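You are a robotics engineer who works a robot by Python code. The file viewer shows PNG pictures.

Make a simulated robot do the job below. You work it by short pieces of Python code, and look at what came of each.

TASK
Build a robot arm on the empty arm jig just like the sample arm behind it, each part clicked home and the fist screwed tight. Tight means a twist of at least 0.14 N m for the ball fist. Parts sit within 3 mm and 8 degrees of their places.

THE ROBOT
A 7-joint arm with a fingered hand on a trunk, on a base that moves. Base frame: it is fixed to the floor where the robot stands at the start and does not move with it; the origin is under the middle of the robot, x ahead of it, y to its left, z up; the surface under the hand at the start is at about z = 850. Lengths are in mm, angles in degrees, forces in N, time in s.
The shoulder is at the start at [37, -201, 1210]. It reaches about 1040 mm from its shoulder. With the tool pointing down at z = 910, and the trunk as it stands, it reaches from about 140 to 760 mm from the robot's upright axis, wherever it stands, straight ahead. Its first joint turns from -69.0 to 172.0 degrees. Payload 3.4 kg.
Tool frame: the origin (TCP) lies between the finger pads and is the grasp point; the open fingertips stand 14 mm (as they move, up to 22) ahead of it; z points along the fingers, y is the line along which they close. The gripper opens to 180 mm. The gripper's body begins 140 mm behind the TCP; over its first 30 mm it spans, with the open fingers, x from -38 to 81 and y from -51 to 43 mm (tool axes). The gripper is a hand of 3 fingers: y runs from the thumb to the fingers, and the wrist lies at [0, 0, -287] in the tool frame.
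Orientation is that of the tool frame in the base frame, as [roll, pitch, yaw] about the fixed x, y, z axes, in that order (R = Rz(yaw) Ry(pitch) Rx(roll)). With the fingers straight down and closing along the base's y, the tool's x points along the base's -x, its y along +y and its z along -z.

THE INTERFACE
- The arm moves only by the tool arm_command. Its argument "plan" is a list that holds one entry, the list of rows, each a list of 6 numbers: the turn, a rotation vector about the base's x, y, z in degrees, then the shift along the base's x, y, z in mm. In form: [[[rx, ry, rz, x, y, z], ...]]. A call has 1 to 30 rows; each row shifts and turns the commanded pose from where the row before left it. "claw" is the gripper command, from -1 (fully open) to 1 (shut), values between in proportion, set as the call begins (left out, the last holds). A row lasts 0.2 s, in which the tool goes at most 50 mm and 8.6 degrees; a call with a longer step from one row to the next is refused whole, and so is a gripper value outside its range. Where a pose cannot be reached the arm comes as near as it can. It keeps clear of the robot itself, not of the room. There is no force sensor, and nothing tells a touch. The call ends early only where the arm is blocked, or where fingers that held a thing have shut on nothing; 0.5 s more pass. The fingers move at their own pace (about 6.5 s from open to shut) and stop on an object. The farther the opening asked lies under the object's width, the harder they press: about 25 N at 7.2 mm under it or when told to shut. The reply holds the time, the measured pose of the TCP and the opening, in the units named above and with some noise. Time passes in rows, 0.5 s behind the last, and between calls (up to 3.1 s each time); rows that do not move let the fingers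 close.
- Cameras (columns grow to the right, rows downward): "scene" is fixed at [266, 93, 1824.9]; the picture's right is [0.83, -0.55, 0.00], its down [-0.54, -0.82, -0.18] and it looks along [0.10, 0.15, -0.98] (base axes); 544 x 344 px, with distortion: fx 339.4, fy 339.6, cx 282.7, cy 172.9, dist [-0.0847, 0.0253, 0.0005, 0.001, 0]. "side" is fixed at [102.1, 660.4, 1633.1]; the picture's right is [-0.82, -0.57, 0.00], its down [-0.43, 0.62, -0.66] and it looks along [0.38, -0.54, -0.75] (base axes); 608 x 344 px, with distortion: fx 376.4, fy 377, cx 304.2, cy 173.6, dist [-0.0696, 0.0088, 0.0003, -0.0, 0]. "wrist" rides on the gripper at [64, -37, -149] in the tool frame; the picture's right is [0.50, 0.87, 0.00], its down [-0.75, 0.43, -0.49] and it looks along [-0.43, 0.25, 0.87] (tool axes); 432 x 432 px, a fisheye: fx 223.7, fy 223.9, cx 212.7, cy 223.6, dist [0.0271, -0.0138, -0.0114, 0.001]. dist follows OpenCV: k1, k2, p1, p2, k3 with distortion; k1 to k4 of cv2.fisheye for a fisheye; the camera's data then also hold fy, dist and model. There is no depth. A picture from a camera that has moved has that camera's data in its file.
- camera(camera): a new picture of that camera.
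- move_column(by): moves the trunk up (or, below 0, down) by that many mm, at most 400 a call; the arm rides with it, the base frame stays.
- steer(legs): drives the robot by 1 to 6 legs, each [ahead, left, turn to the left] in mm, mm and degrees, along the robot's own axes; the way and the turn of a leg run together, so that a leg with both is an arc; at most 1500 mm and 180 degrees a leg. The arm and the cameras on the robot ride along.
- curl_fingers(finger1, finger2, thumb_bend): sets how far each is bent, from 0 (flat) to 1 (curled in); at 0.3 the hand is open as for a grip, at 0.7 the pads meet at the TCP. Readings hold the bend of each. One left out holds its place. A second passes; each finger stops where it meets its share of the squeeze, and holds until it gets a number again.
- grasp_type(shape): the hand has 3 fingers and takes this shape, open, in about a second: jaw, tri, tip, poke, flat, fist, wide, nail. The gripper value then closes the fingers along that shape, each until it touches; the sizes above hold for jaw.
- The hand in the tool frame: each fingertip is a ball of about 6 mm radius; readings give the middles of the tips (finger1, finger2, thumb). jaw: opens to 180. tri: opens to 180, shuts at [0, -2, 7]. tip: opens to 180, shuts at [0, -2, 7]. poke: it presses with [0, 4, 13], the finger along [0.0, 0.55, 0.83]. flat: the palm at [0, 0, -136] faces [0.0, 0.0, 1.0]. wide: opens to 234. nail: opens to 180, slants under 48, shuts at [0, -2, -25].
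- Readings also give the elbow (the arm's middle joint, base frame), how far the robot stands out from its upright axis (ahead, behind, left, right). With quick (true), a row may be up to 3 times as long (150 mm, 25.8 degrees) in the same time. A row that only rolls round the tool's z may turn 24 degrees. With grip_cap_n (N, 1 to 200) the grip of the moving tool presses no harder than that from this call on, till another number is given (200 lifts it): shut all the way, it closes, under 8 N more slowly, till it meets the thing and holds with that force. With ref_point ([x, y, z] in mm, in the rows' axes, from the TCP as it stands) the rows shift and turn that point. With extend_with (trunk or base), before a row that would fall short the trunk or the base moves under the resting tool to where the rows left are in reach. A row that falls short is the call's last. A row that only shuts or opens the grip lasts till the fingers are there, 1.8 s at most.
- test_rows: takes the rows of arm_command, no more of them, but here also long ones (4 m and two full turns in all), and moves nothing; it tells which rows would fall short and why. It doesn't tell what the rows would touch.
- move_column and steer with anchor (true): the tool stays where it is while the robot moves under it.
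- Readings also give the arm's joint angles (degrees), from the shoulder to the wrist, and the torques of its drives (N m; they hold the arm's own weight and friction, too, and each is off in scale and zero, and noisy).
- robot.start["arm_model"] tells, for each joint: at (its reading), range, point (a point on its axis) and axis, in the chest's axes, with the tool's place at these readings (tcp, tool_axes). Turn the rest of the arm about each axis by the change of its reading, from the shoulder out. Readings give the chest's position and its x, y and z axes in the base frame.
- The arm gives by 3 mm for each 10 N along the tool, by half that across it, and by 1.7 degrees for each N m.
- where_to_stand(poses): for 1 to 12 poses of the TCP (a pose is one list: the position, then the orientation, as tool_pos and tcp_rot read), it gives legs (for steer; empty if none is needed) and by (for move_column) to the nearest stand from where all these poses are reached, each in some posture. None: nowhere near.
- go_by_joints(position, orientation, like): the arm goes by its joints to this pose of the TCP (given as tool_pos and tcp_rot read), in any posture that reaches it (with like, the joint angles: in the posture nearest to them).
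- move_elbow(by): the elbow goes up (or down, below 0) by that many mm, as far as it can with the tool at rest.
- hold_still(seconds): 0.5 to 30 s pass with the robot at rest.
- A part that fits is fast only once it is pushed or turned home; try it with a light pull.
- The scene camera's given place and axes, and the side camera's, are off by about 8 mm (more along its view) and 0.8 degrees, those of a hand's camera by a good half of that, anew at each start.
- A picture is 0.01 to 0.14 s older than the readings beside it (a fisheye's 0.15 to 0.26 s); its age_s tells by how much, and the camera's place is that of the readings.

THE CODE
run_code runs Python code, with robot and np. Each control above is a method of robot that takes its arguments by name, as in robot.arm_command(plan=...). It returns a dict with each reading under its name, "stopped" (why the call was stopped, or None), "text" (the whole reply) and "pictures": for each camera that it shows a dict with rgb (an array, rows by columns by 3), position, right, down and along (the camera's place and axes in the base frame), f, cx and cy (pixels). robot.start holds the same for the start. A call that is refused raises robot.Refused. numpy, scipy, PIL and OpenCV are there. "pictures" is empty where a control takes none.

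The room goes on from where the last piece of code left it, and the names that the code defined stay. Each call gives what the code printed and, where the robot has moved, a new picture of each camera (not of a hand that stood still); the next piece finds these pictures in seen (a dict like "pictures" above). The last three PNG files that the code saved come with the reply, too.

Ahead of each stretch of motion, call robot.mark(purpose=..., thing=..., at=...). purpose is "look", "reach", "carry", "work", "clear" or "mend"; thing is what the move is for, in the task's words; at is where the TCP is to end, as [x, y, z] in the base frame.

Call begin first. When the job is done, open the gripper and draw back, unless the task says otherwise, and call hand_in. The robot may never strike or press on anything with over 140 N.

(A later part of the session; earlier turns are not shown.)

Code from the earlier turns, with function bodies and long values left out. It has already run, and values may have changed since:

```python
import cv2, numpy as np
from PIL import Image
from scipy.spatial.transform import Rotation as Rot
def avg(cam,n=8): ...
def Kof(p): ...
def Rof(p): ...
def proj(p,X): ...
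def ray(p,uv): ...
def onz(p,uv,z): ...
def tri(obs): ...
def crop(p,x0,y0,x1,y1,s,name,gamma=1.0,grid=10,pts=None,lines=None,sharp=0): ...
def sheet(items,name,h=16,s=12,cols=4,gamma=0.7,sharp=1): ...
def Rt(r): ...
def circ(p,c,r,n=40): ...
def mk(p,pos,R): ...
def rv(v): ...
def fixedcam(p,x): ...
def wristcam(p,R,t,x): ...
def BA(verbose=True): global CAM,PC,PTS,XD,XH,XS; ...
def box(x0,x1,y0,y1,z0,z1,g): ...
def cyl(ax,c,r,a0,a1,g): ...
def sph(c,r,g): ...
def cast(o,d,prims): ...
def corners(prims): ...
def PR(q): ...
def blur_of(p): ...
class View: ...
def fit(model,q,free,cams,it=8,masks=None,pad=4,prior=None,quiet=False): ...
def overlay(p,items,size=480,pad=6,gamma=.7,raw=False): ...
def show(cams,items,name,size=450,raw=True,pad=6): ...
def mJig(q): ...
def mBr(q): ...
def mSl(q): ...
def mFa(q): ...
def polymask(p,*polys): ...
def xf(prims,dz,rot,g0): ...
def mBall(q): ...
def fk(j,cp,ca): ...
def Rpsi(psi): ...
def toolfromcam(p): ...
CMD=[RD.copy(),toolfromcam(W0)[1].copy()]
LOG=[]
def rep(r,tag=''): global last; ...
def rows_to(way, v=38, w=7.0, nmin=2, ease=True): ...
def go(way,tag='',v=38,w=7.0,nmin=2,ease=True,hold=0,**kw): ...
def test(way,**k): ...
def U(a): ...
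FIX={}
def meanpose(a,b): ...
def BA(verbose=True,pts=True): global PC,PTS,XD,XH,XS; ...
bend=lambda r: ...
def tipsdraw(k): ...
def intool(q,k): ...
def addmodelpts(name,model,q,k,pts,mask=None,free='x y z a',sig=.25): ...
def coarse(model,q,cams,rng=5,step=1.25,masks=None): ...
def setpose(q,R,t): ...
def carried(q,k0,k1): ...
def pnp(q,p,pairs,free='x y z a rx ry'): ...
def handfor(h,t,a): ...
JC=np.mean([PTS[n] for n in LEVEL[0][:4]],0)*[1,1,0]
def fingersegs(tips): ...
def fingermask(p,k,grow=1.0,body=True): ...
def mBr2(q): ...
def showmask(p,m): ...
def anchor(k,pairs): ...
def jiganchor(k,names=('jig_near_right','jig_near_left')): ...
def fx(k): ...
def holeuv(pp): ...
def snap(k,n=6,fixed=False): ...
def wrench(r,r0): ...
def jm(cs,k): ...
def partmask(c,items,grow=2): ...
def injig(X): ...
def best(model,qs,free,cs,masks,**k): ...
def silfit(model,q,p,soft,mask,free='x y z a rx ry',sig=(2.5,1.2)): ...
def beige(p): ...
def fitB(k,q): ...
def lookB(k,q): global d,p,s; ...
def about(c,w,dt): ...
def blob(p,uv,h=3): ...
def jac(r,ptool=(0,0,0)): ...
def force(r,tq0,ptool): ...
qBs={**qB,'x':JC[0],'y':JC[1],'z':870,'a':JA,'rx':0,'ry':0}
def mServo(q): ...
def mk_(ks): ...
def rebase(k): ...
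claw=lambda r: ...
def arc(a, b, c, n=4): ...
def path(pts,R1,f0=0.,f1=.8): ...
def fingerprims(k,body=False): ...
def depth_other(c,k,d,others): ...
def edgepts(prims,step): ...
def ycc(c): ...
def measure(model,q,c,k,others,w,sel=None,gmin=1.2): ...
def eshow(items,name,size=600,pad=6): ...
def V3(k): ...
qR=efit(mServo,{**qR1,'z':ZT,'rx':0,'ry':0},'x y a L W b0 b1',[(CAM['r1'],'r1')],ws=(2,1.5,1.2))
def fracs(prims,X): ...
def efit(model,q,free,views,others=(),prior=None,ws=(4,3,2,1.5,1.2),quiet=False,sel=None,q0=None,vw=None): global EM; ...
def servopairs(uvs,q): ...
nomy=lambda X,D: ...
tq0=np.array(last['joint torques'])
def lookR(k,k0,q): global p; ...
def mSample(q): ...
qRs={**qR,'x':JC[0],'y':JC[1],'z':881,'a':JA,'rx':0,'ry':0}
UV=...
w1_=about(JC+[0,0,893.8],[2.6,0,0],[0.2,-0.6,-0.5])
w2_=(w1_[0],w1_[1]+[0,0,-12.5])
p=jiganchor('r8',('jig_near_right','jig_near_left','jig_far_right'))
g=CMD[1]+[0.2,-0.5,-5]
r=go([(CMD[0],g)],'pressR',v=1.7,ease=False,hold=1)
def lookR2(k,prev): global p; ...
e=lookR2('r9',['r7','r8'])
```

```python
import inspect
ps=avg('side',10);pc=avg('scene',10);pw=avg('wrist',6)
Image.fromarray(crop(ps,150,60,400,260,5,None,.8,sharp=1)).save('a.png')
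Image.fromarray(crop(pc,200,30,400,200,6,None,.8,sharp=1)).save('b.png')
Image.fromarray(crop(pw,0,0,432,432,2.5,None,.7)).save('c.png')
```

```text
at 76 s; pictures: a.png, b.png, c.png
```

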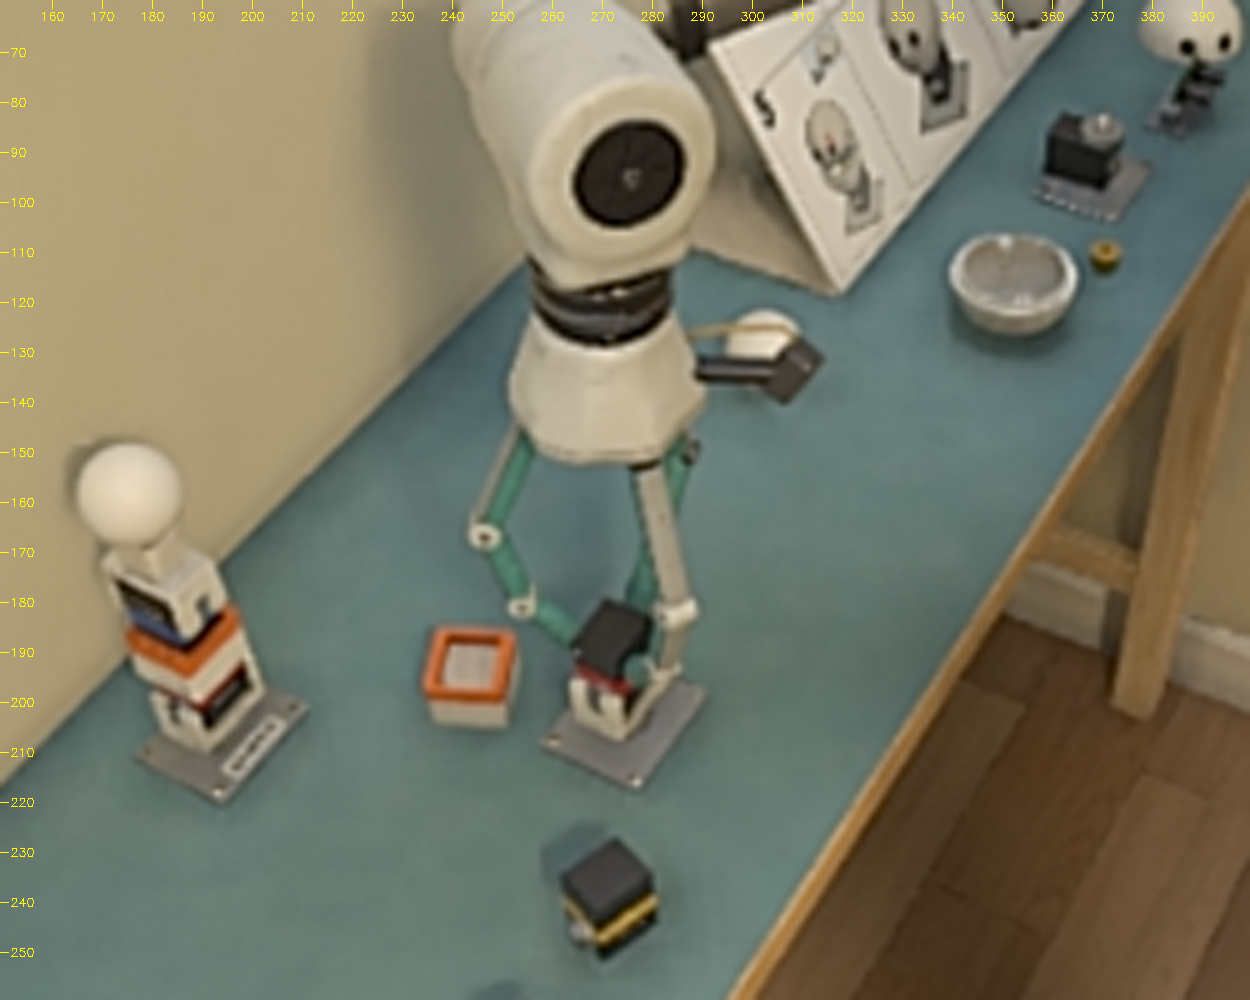

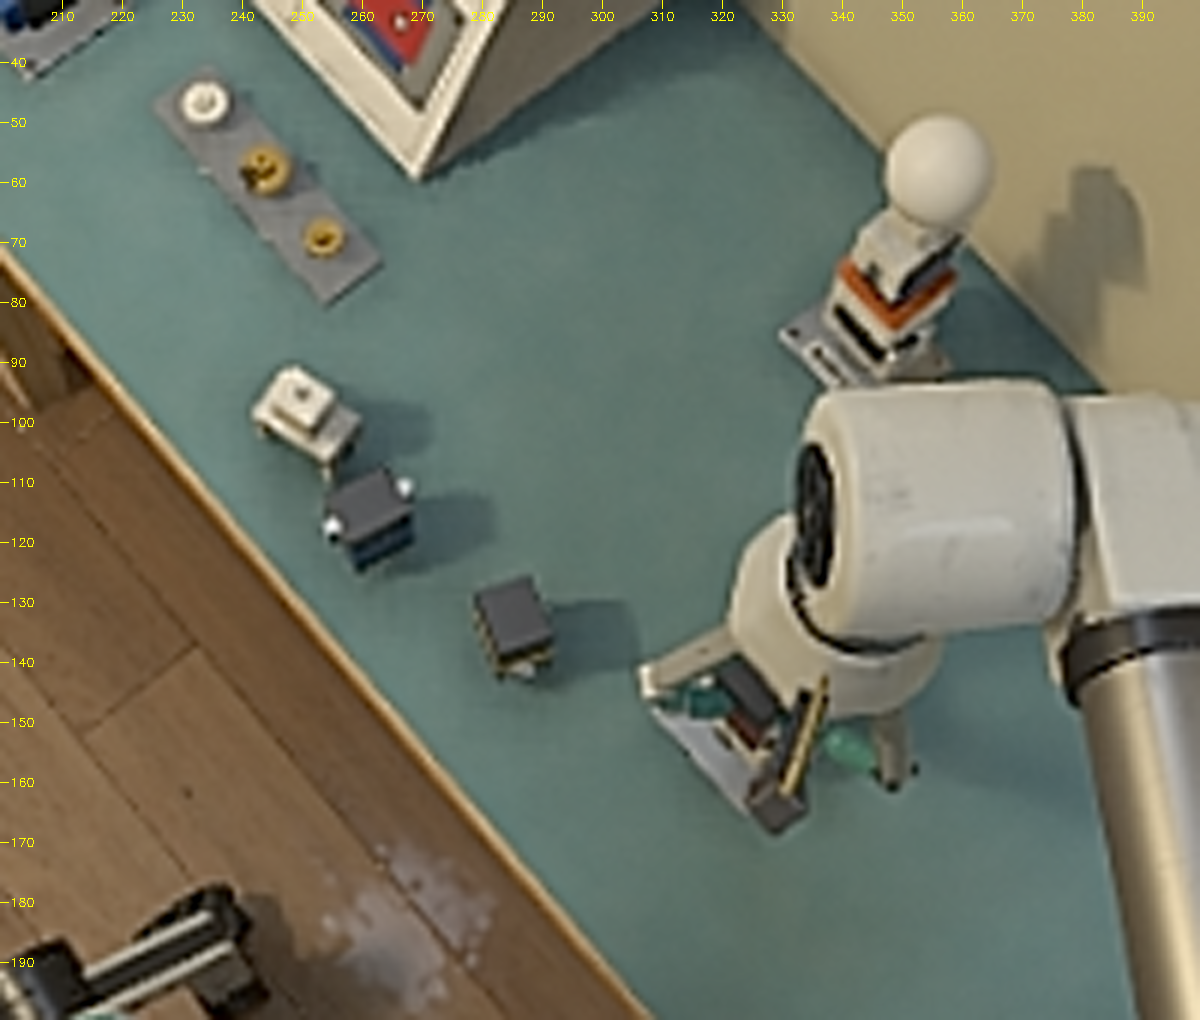

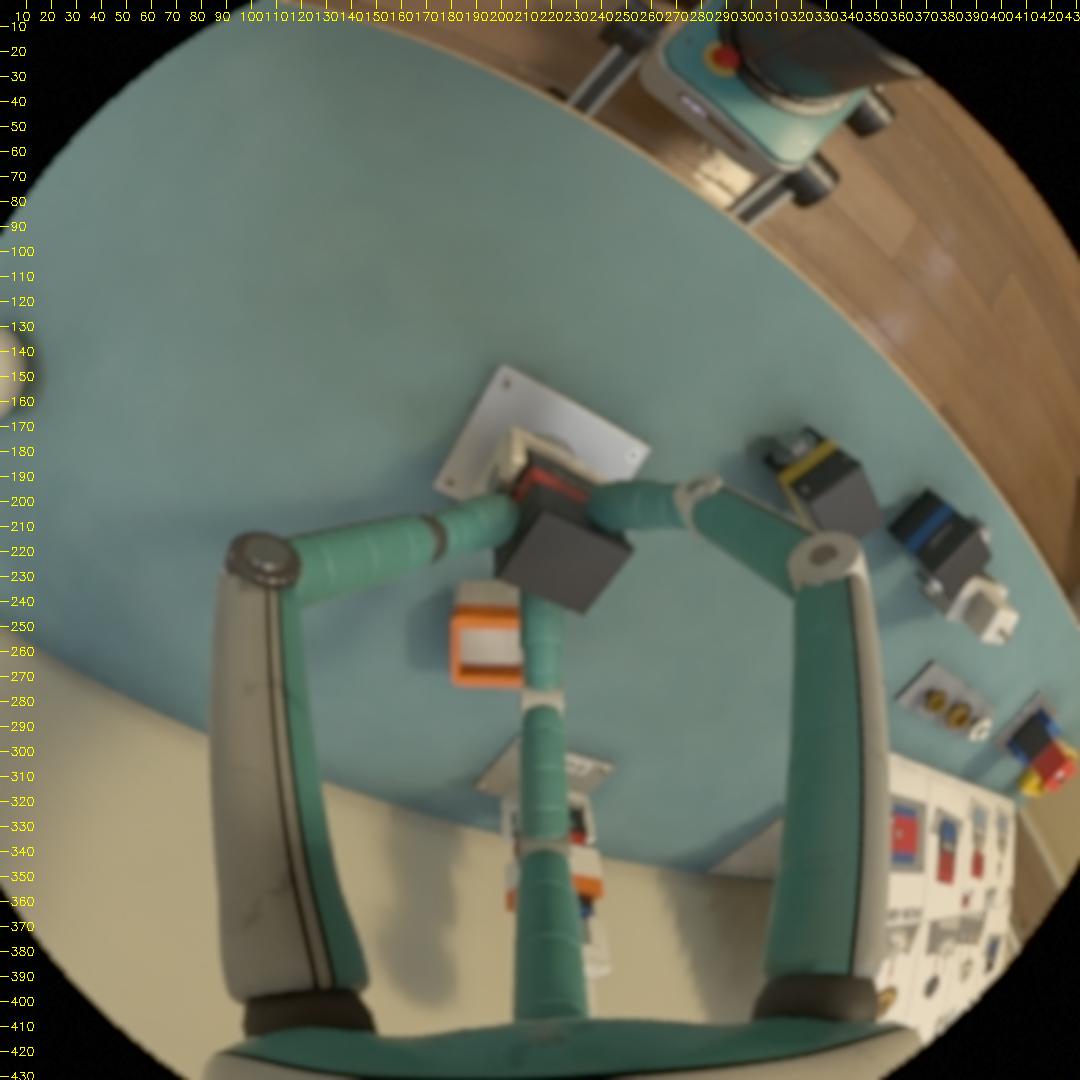

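```python
ps=avg('side',24)
A=crop(ps,170,175,210,220,16,None,.7,sharp=1.5,grid=5);B=crop(ps,255,173,295,218,16,None,.7,sharp=1.5,grid=5)
Image.fromarray(np.hstack([A,B])).save('a.png')
for t,l,R,tt in LOG[-14:]:
    print(t,l['time_s'],tt.round(1),l['tool_pos'],l['tcp_rot'],l['fingertips'],l['joint torques'])
```

```text
press 53.2 [514.  273.2 884. ] [513.6, 271.7, 886.5] [-169.3, -2.7, -178.2] [[8.4, 4.9, 8.3], [-10.6, 5.0, 7.2], [0.9, -60.6, 8.6]] [19.26, 1.63, 7.44, 0.79, 0.52, -0.8, 0.29]
press 54.3 [513.5 277.7 879.5] [514.5, 276.1, 883.0] [-168.9, -2.6, -178.3] [[8.4, 4.9, 8.3], [-10.6, 5.0, 7.2], [-0.3, -64.9, 6.5]] [17.1, 0.95, 6.75, 0.67, 0.46, -1.7, 0.17]
pull 56.2 [514.6 267.2 892.5] [514.6, 265.9, 890.9] [-170.2, -2.8, -178.2] [[8.4, 4.9, 8.3], [-10.6, 5.0, 7.2], [0.5, -54.7, 7.8]] [24.2, 2.75, 10.28, 0.2, 0.27, 0.27, 0.21]
rel 57.5 [514.6 267.2 892.5] [514.8, 267.1, 892.0] [-170.1, -2.7, -178.1] [[8.4, 4.9, 8.3], [-10.6, 5.0, 7.2], [-0.5, -71.9, 6.4]] [22.1, 1.98, 8.99, 0.2, 0.65, 0.35, 0.29]
rise 58.9 [520. 272. 935.] [519.5, 270.3, 933.2] [179.9, 0.1, -174.1] [[8.4, 4.9, 8.3], [-10.6, 5.0, 7.2], [-0.5, -71.9, 6.4]] [20.97, 2.38, 9.63, 1.08, 0.74, 0.09, 0.25]
toR 62.0 [605.1 447.9 894. ] [605.6, 449.3, 896.3] [179.9, -0.1, -165.6] [[29.1, 17.6, 7.7], [-30.0, 16.5, 7.7], [0.1, -34.0, 7.7]] [23.44, 3.24, 6.98, 0.71, 0.56, 0.09, 0.3]
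gripR 63.8 [604.4 446.  891. ] [605.4, 447.4, 891.6] [179.9, -0.1, -164.7] [[19.6, 11.7, 7.2], [-15.7, 8.9, 6.9], [-0.8, -17.5, 5.7]] [24.3, 2.15, 7.34, 0.29, 0.7, 0.18, 0.24]
carryR 67.2 [518.5 230.  945. ] [518.4, 229.7, 945.0] [179.1, -0.7, -174.0] [[19.5, 11.8, 7.3], [-15.7, 8.9, 6.9], [0.6, -17.1, 6.2]] [20.6, 1.3, 9.5, 0.5, 0.71, 0.24, 0.31]
insR 69.1 [517.6 228.  929.5] [517.0, 229.1, 929.3] [179.1, -0.8, -174.0] [[19.5, 11.8, 7.3], [-16.7, 9.9, 7.0], [0.6, -17.1, 6.2]] [20.83, 2.22, 9.66, 1.29, 0.62, 0.02, 0.31]
pressR 70.8 [517.3 227.8 913.5] [515.8, 228.0, 921.1] [179.4, 0.1, -174.1] [[18.8, 11.6, 5.9], [-16.8, 10.3, 6.7], [-0.2, -15.1, 4.6]] [12.37, 1.06, 3.61, 1.87, -0.35, -0.43, 0.27]
pressR 71.6 [517.6 225.9 912.3] [516.7, 227.7, 921.6] [176.8, 0.4, -174.1] [[18.8, 11.6, 5.9], [-16.8, 10.3, 6.7], [-0.2, -15.1, 4.6]] [11.38, 0.91, 2.46, 2.18, -0.55, 0.21, 0.25]
pullR 73.0 [517.6 228.  925. ] [517.7, 228.6, 926.2] [178.8, 0.0, -174.0] [[19.1, 12.0, 6.9], [-16.6, 9.1, 6.9], [0.1, -15.9, 5.2]] [21.17, 1.23, 10.04, 1.11, 0.63, 0.21, 0.31]
pressR 74.8 [517.8 226.  911.8] [516.7, 227.5, 921.3] [176.5, 0.6, -174.1] [[19.1, 12.0, 6.9], [-16.4, 9.5, 6.7], [0.9, -15.3, 3.7]] [12.38, 1.19, 2.97, 1.49, -0.64, 0.0, 0.21]
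pressR 75.8 [518.  225.5 906.8] [517.0, 227.4, 919.9] [176.4, 0.7, -174.1] [[19.1, 12.0, 6.9], [-15.5, 9.9, 5.8], [-0.4, -13.7, 4.1]] [8.67, -0.04, 0.25, 0.98, -1.55, -0.14, 0.32]
at 76 s; pictures: a.png
```

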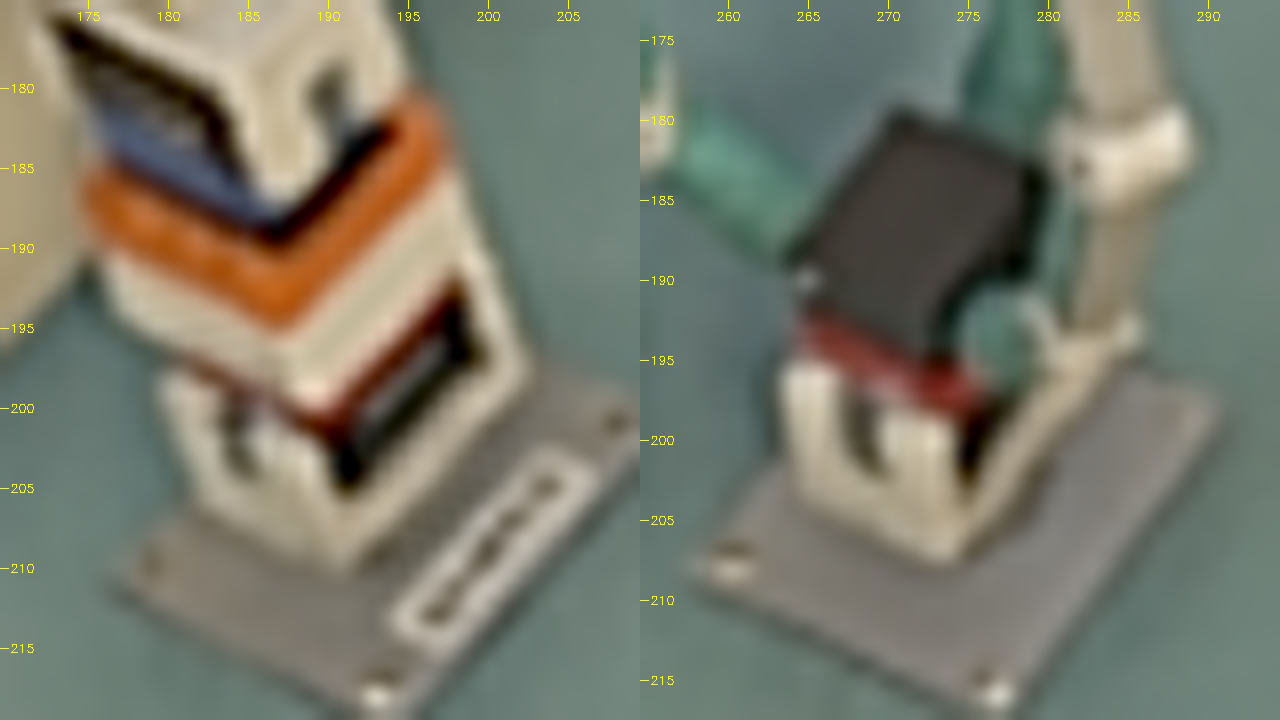

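```python
robot.mark(purpose='work',thing='red servo (light pull to check the click)',at=[517.6,226.2,929])
r=go([(CMD[0],[517.6,226.2,929.0])],'pullR',v=8,hold=2)
force(r,tq0,[2,2,28]);e=lookR2('r10',['r9'])
```

```text
pullR t 77.4 stop None pos [516.6 226.8 928.8] d [-1.   0.6 -0.2] drot [ 0.03  0.05 -0.21]
   gap 29.9 bend [0.63, 0.65, 0.64] tips [[18.1, 10.5, 7.0], [-16.6, 9.0, 7.3], [0.2, -15.7, 4.8]] 
   j [102.0, 33.7, -100.9, 95.8, -81.8, 80.1, 144.8] tq [21.73, 2.16, 10.37, 0.52, 0.36, -0.02, 0.27]
   F by hand [ 1.5 -0.1  1.4]
r10 tool [516.83 226.54 928.56] cam d [-0.54  0.08 -0.68] [ 0.11  0.06 -0.13]
anchor [ 0.47 -0.14  0.25 -0.01 -0.02  0.03] res [ 0.03  0.03  0.01 -0.12 -0.06  0.11] tool [517.3 226.4 928.8] vs cmd [-0.3  0.2 -0.2]
E x=514.78(0.09) y=229.71(0.42) z=889.03(0.21) a=94.34(0.30) rx=-2.05(0.61) ry=0.24(0.13) n [139, 13, 48] mad 0.15
at 77 s; pictures: scene, wrist, side, b.png, a.png, c.png
```

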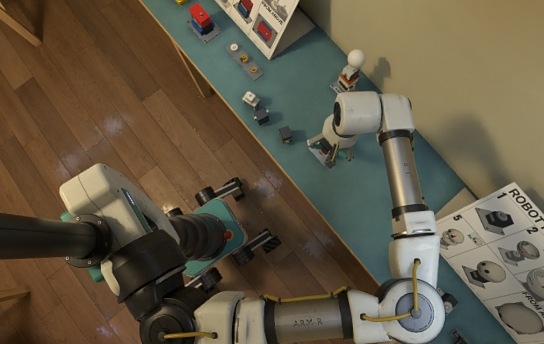

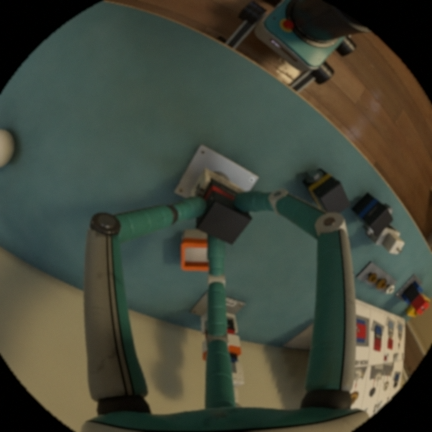

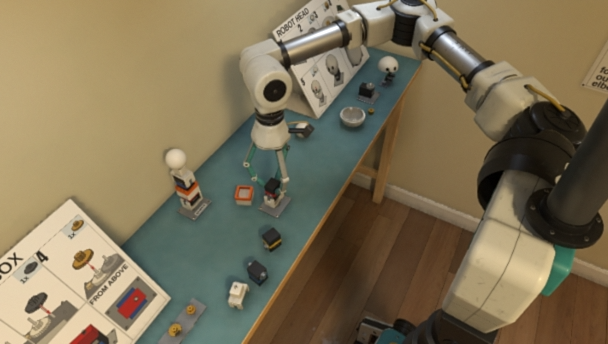

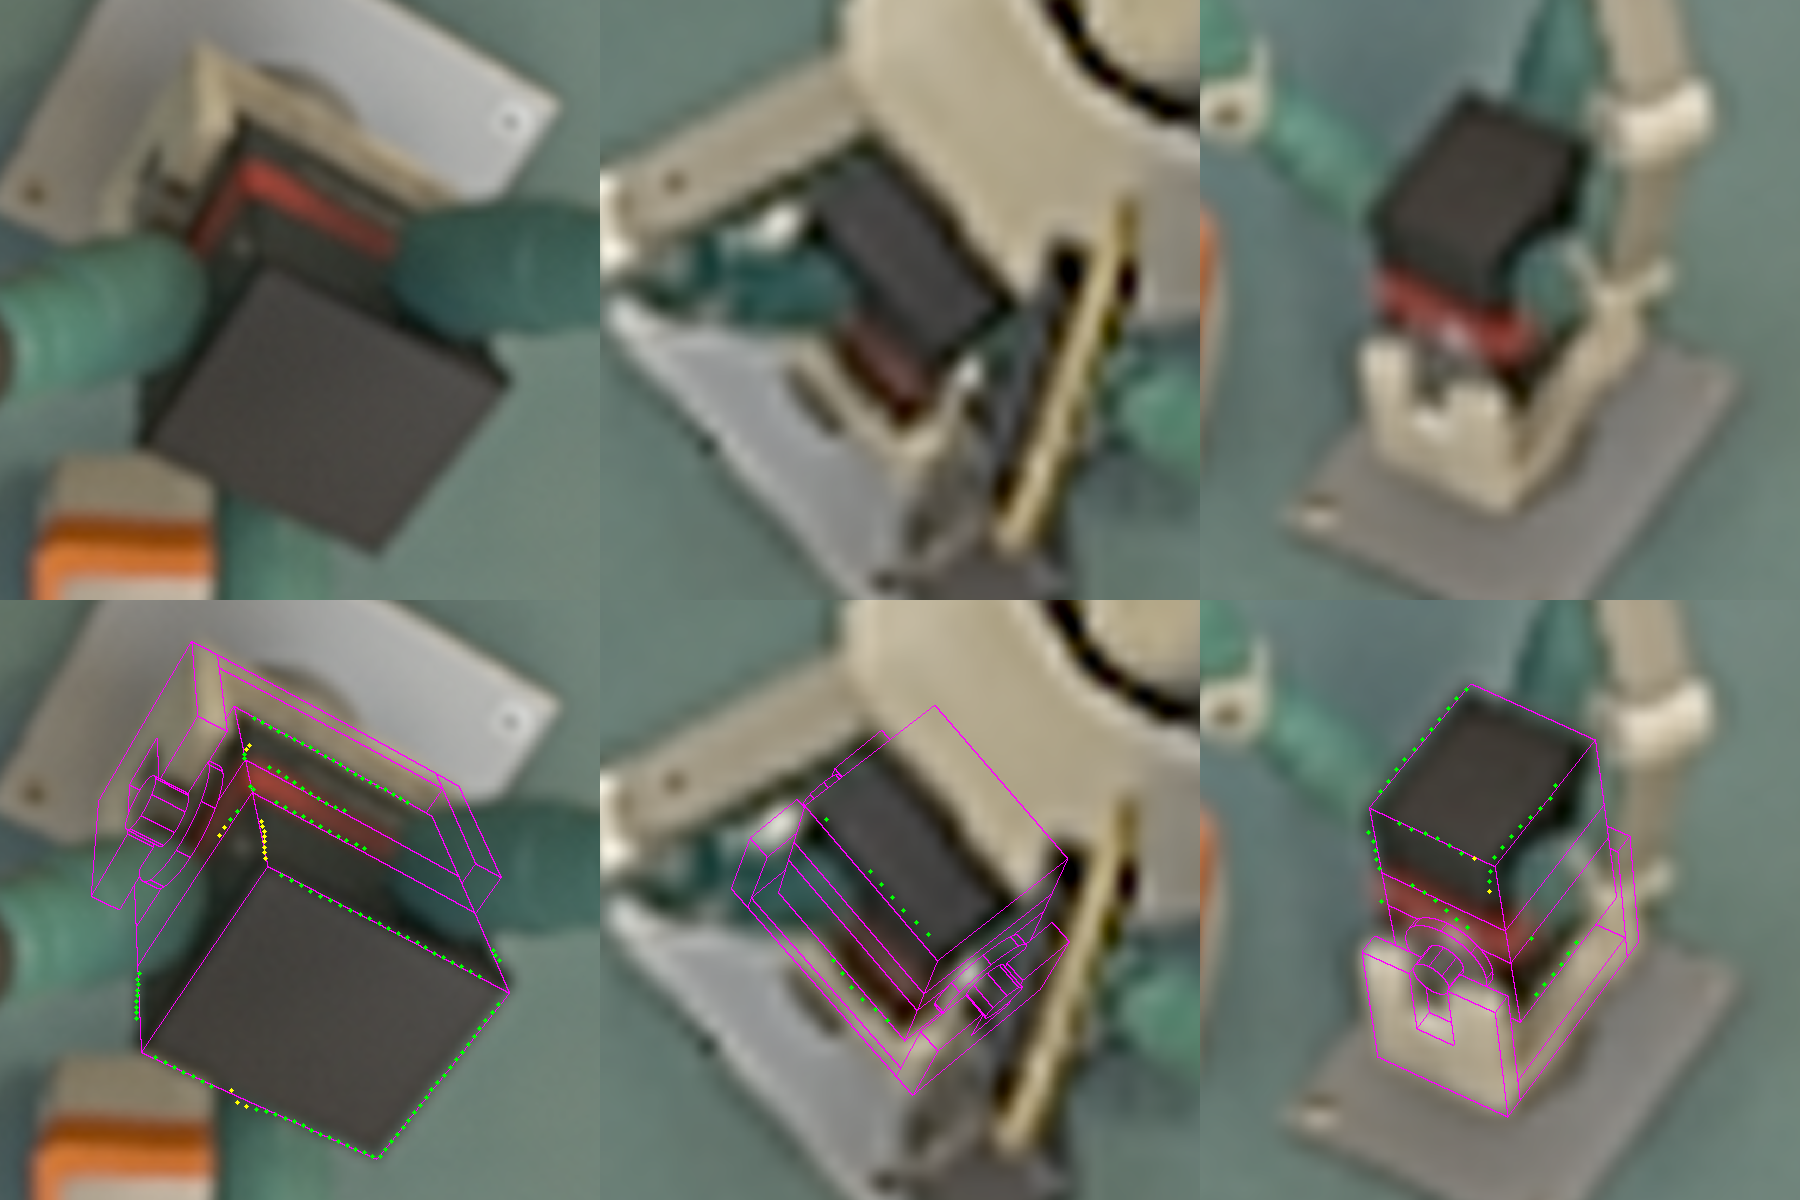

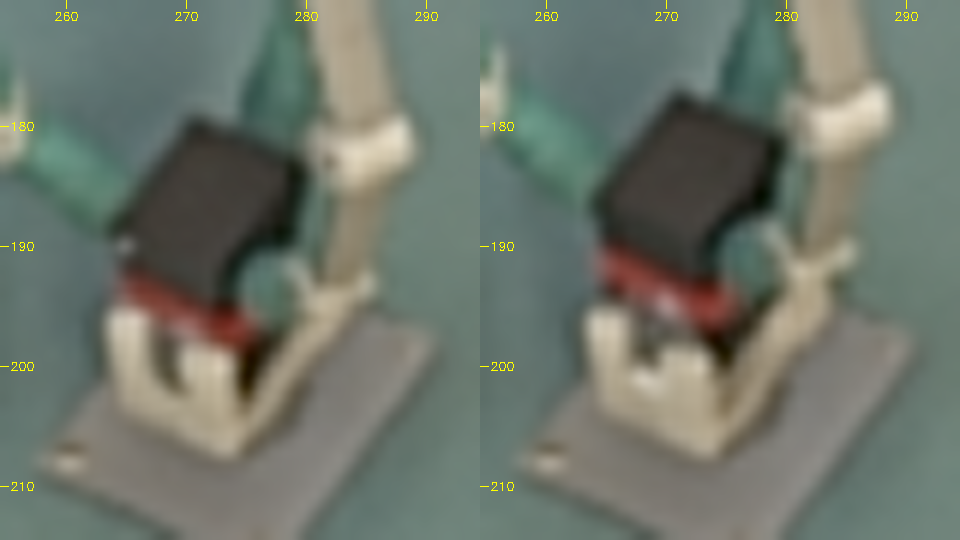

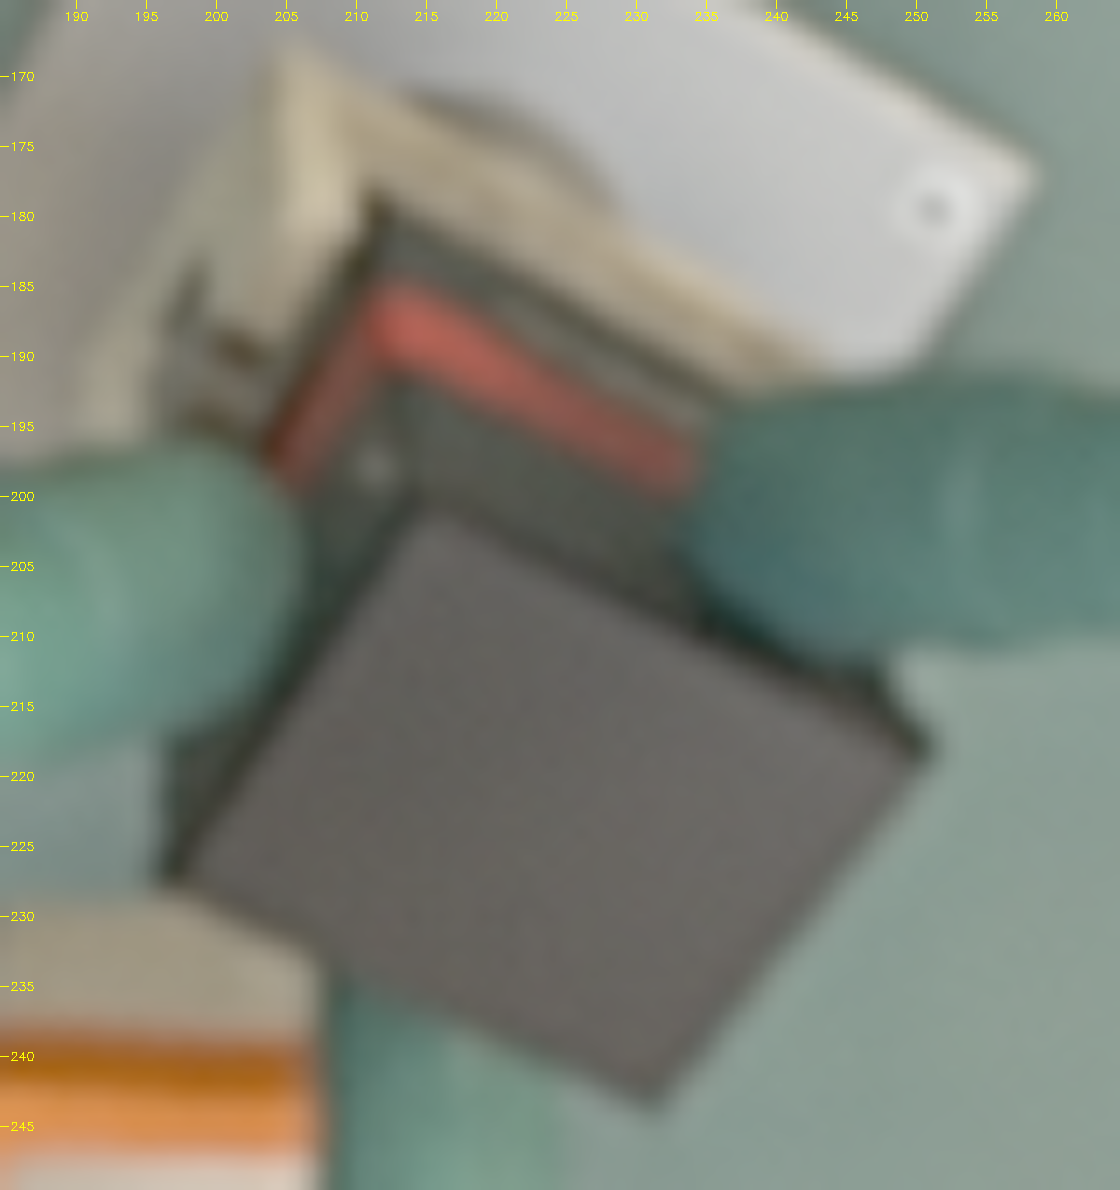

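```python
robot.mark(purpose='mend',thing='red servo (lift clear to press it home again)',at=[517.6,226.2,944])
r=go([(CMD[0],[517.6,226.2,944.0])],'liftR',v=8,hold=2)
force(r,tq0,[2,2,28])
snap('r11',fixed=True);p=jiganchor('r11',('jig_near_right','jig_near_left','jig_far_right'))
q0=dict(e);q0['z']+=15.3
e=efit(mServo,q0,'x y z a rx ry',V3('r11'),ws=(3,2,1.5,1.2),sel=nomy,others=[(mBr,qBs)]);eshow([(mServo,e),(mBr,qBs)],'b.png')
crop(avg('side',20),250,165,300,220,20,'a.png',.7,sharp=1.2,grid=5)
crop(p,175,155,265,250,12,'c.png',0.5,grid=5,sharp=1)
```

```text
liftR t 79.2 stop None pos [516.7 225.4 944.1] d [-0.9 -0.8  0.1] drot [ 0.04 -0.05 -0.11]
   gap 29.7 bend [0.63, 0.65, 0.64] tips [[18.1, 10.5, 7.0], [-17.2, 9.2, 7.1], [0.2, -15.7, 4.8]] 
   j [103.1, 33.9, -100.1, 95.9, -80.9, 81.4, 144.8] tq [20.37, 0.74, 9.68, 0.51, 0.72, 0.06, 0.29]
   F by hand [ 0.2  0.7 -0.4]
r11 tool [516.92 225.53 943.64] cam d [-0.45 -0.53 -0.82] [ 0.06 -0.14 -0.11]
anchor [ 0.08  0.    0.06  0.   -0.   -0.01] res [-0.02 -0.08 -0.02  0.07  0.04  0.02] tool [517.   225.54 943.7 ] vs cmd [-0.6  -0.66 -0.3 ]
E x=515.12(0.11) y=228.24(0.46) z=903.70(0.21) a=94.07(0.32) rx=-3.10(0.69) ry=-0.28(0.16) n [139, 11, 50] mad 0.19
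at 79 s; pictures: scene, wrist, side, b.png, a.png, c.png
```

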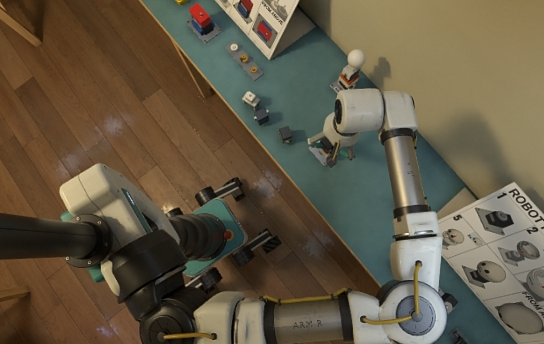

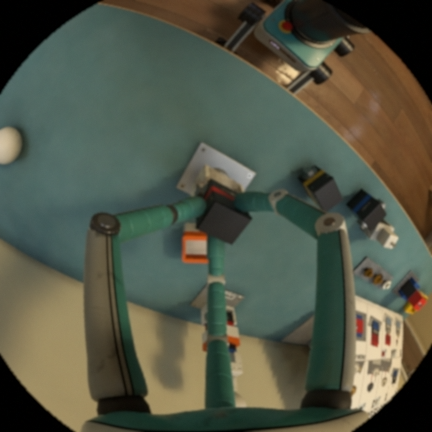

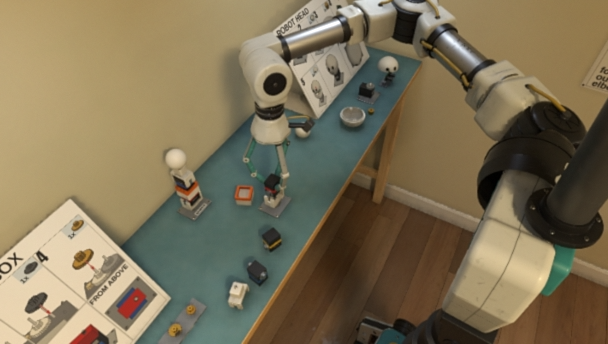

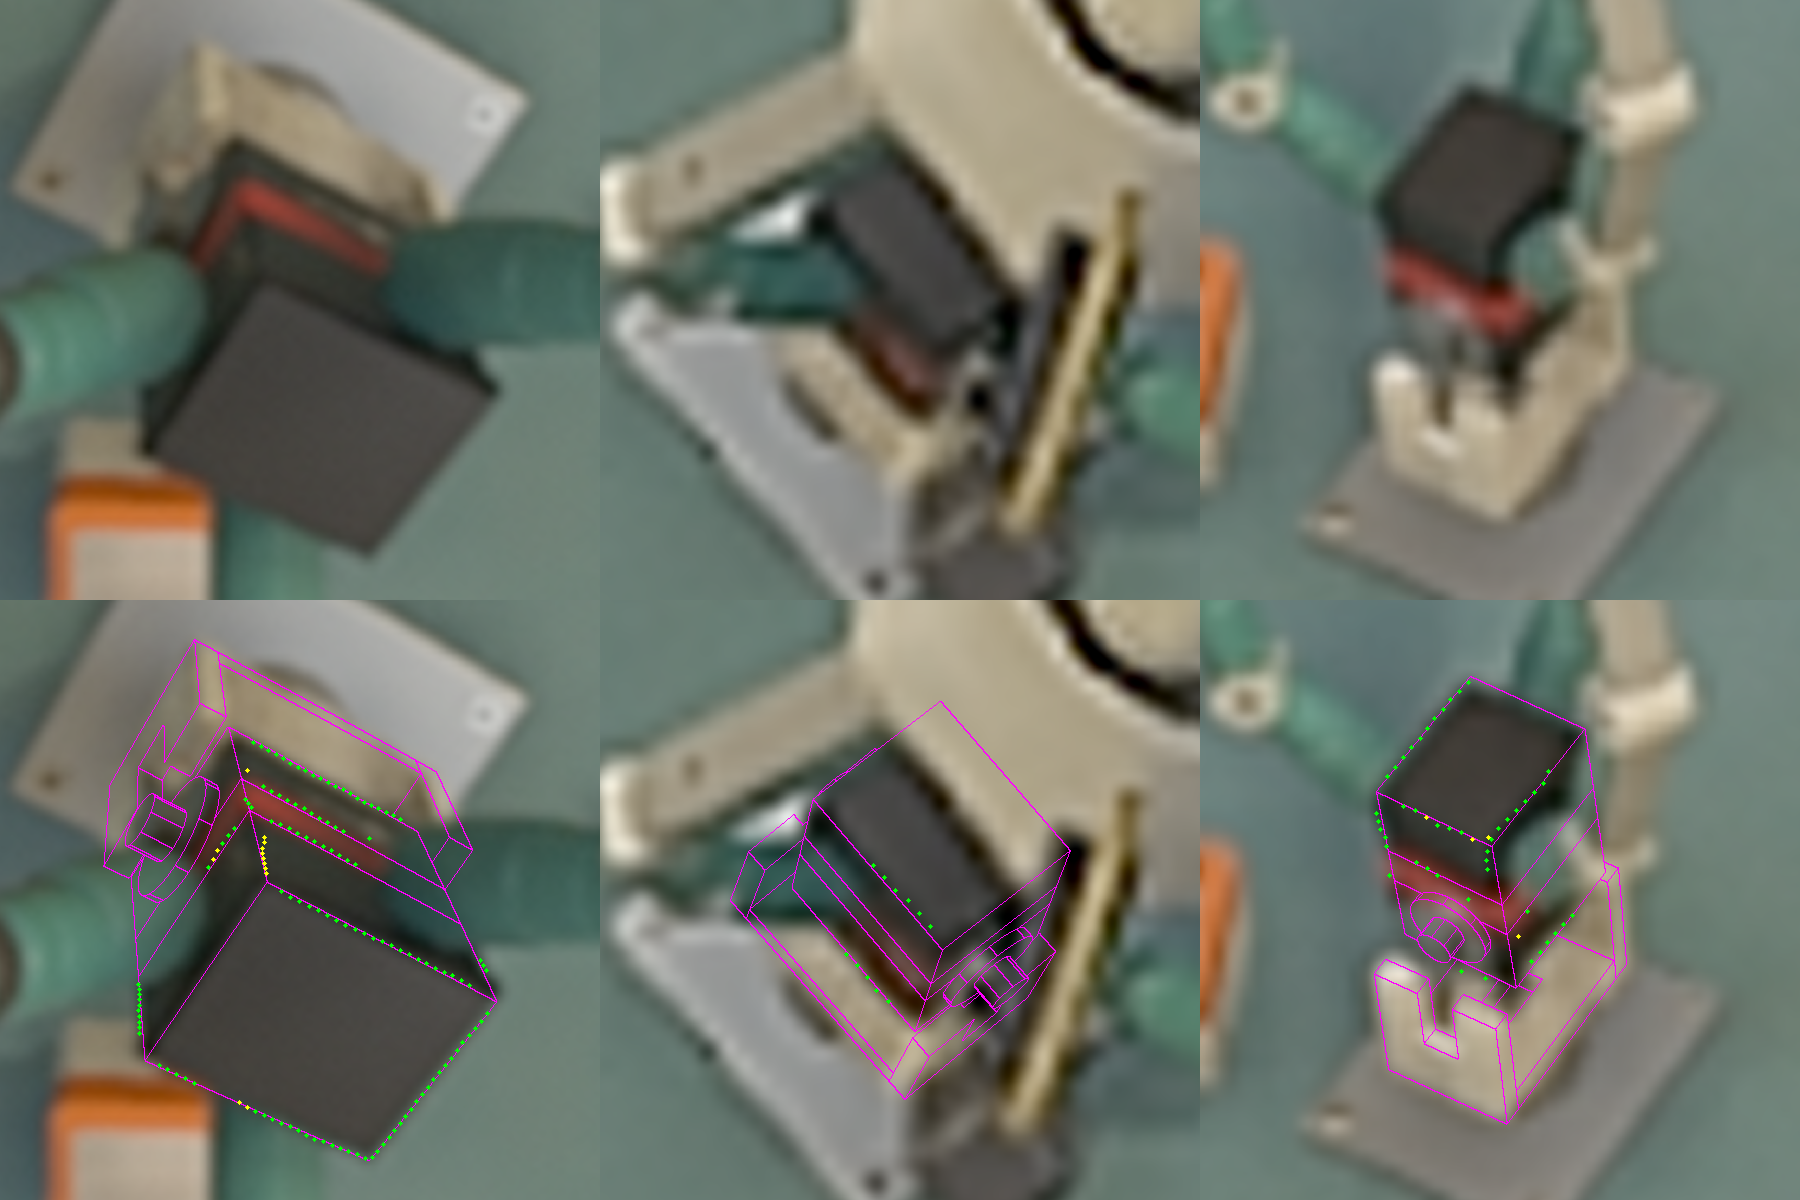

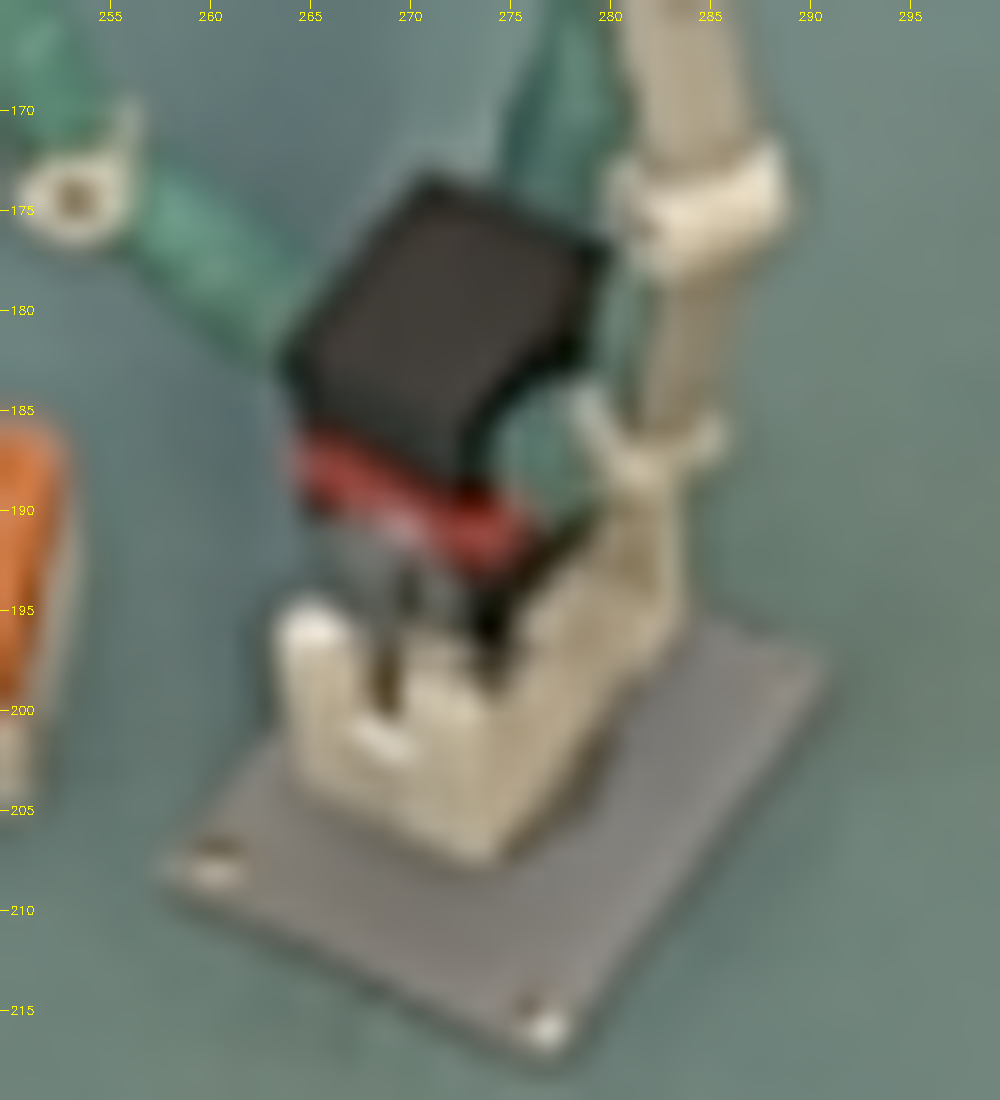

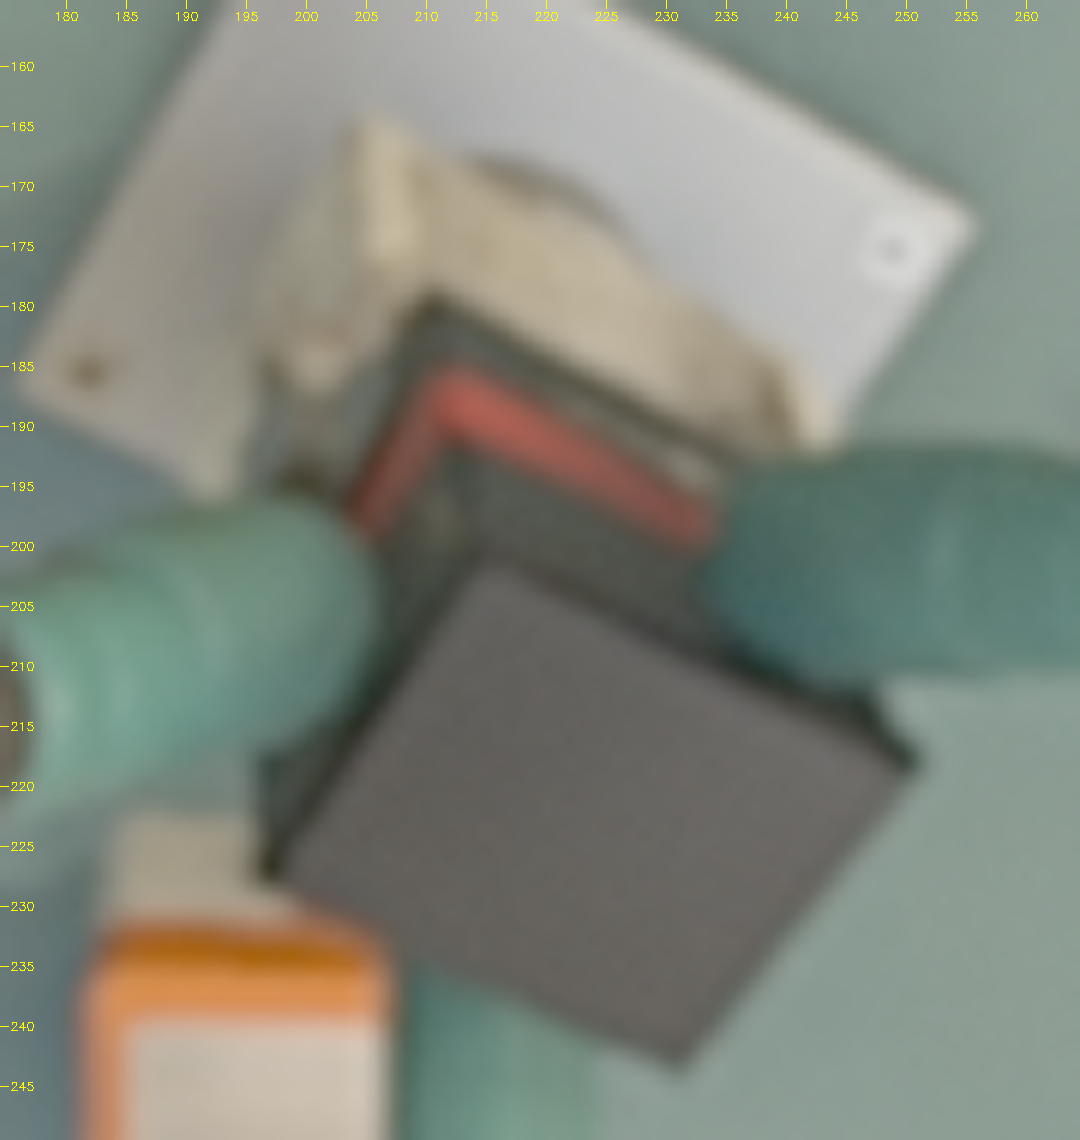

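```python
print(list(CAM.keys()))
ks=[k for k in CAM if k.startswith('r')]
for k in ks: print(k,PC[k][1].round(1))
ims=[crop(CAM[k],190,170,260,250,8,None,.5,grid=5,sharp=1) for k in ['r3','r4','r11']]
Image.fromarray(np.hstack(ims)).save('a.png')
```

```text
['S', 'D', 'W', 'w1', 'w2', 'w3', 'w4', 'w5', 'w6', 'w7', 'w8', 'w9', 'w10', 'w11', 'w12', 'w13', 'w14', 'w15', 'w16', 'w17', 'w18', 'w19', 'w20', 'w21', 'w22', 'r1', 'r2', 'r3', 'r4', 'r5', 'r6', 'r7', 'r8', 'r9', 'r10', 'r11']
r1 [605.8 448.9 896.3]
r2 [605.5 447.8 891.6]
r3 [518.4 230.4 945.4]
r4 [517.6 228.1 929.3]
r5 [516.8 227.5 921.6]
r6 [516.8 226.7 920.7]
r7 [516.6 227.8 924.9]
r8 [517.1 227.2 921.3]
r9 [517.3 227.  920.5]
r10 [517.3 226.4 928.8]
r11 [517.  225.5 943.7]
at 79 s; pictures: a.png
```

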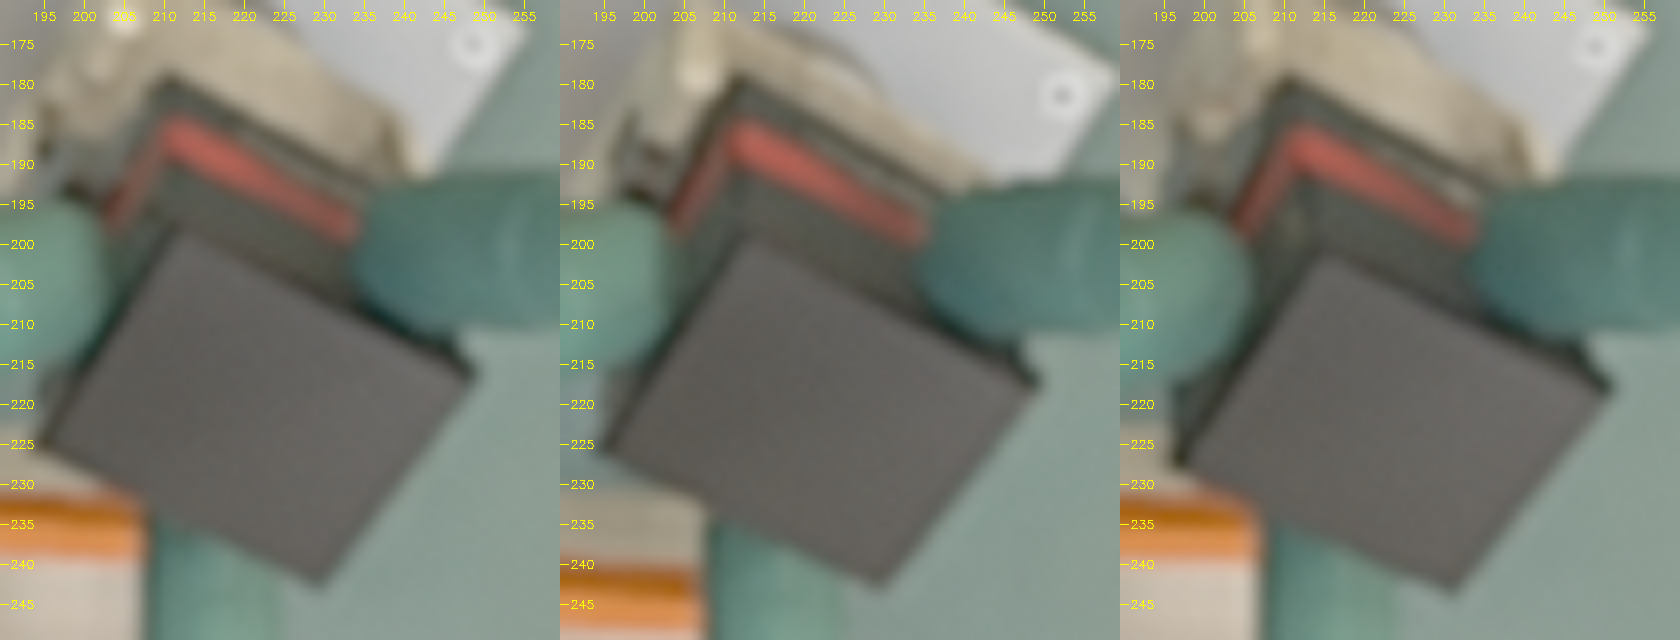

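```python
print({k:round(v,2) for k,v in qR.items()})
print({k:round(v,2) for k,v in e.items()})
e11=dict(e)
res={}
for k in ['r1','r2','r3','r4','r7','r10','r11','r5','r8','r9']:
    q0=dict(qR) if k in('r1','r2') else carried(e11,'r11',k)
    print(k,end=' ')
    res[k]=efit(mServo,q0,'x y z a rx ry',[(CAM[k],k)],ws=(3,2,1.5,1.2),sel=nomy,others=[] if k in('r1','r2') else [(mBr,qBs)])
    t,R=intool(res[k],k);print('     intool',t.round(1),(t+R[:,2]*46.3).round(1))
ims=[crop(CAM[k],190,170,260,250,8,None,.5,grid=5,sharp=1) for k in ['r1','r2','r3']]
Image.fromarray(np.hstack(ims)).save('a.png')
```

```text
{'rx': 0, 'ry': 0, 'x': np.float64(604.51), 'y': np.float64(449.69), 'z': 850.0, 'a': np.float64(105.2), 'L': 32.1, 'W': 26.5, 'H': 46.3, 'b0': 18, 'b1': 27.6, 'hz': 12.5, 'hr': 3.8, 'hl': 6.8, 'dr': 8.7, 'dl': 2}
{'rx': np.float64(-3.1), 'ry': np.float64(-0.28), 'x': np.float64(515.12), 'y': np.float64(228.24), 'z': np.float64(903.7), 'a': np.float64(94.07), 'L': 32.1, 'W': 26.5, 'H': 46.3, 'b0': 18, 'b1': 27.6, 'hz': 12.5, 'hr': 3.8, 'hl': 6.8, 'dr': 8.7, 'dl': 2}
r1 E x=604.48(0.13) y=449.16(0.31) z=850.01(0.45) a=104.86(0.27) rx=-0.82(0.42) ry=0.06(0.23) n [170] mad 0.17
     intool [ 1.1  0.6 46.3] [1.  1.2 0. ]
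r2 E x=603.09(0.13) y=447.92(0.22) z=851.87(0.37) a=104.62(0.29) rx=-2.17(0.39) ry=-0.80(0.16) n [135] mad 0.10
     intool [ 2.2  0.7 39.8] [ 2.5  2.6 -6.5]
r3 E x=515.63(0.13) y=232.29(0.19) z=905.59(0.36) a=95.41(0.30) rx=-0.93(0.34) ry=0.05(0.15) n [130] mad 0.11
     intool [ 2.   1.6 39.8] [ 2.5  3.  -6.5]
r4 E x=514.50(0.14) y=230.20(0.57) z=889.45(0.37) a=94.68(0.34) rx=-1.53(0.93) ry=1.01(0.15) n [138] mad 0.17
     intool [ 2.3  1.9 39.9] [ 2.   3.7 -6.3]
r7 E x=513.98(0.13) y=229.68(0.57) z=885.46(0.31) a=94.98(0.36) rx=-3.58(0.95) ry=0.19(0.15) n [143] mad 0.11
     intool [ 2.4  1.3 39.4] [ 2.   5.1 -6.7]
r10 E x=514.33(0.16) y=230.97(0.51) z=889.98(0.37) a=95.65(0.44) rx=0.80(0.92) ry=0.35(0.16) n [136] mad 0.16
     intool [ 2.7  2.4 39. ] [ 2.2  4.6 -7.2]
r11 E x=514.87(0.15) y=228.09(0.60) z=904.52(0.30) a=94.27(0.38) rx=-2.59(0.97) ry=-0.47(0.17) n [136] mad 0.15
     intool [ 2.2  0.3 39.3] [ 2.   5.3 -6.8]
r5 E x=514.00(0.13) y=230.43(0.45) z=883.54(0.29) a=95.25(0.34) rx=-2.42(0.73) ry=0.35(0.15) n [142] mad 0.11
     intool [ 2.6  2.8 38. ] [ 2.   5.2 -8.2]
r8 E x=514.32(0.13) y=231.91(0.34) z=883.55(0.31) a=96.26(0.24) rx=-0.08(0.53) ry=0.26(0.14) n [145] mad 0.15
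     intool [ 2.7  2.6 38. ] [ 2.   5.5 -8.3]
r9 E x=514.52(0.12) y=229.78(0.57) z=883.33(0.29) a=94.88(0.34) rx=-3.70(0.85) ry=-0.13(0.16) n [149] mad 0.10
     intool [ 2.9  0.7 37.2] [ 2.2  6.6 -8.7]
at 79 s; pictures: a.png
```

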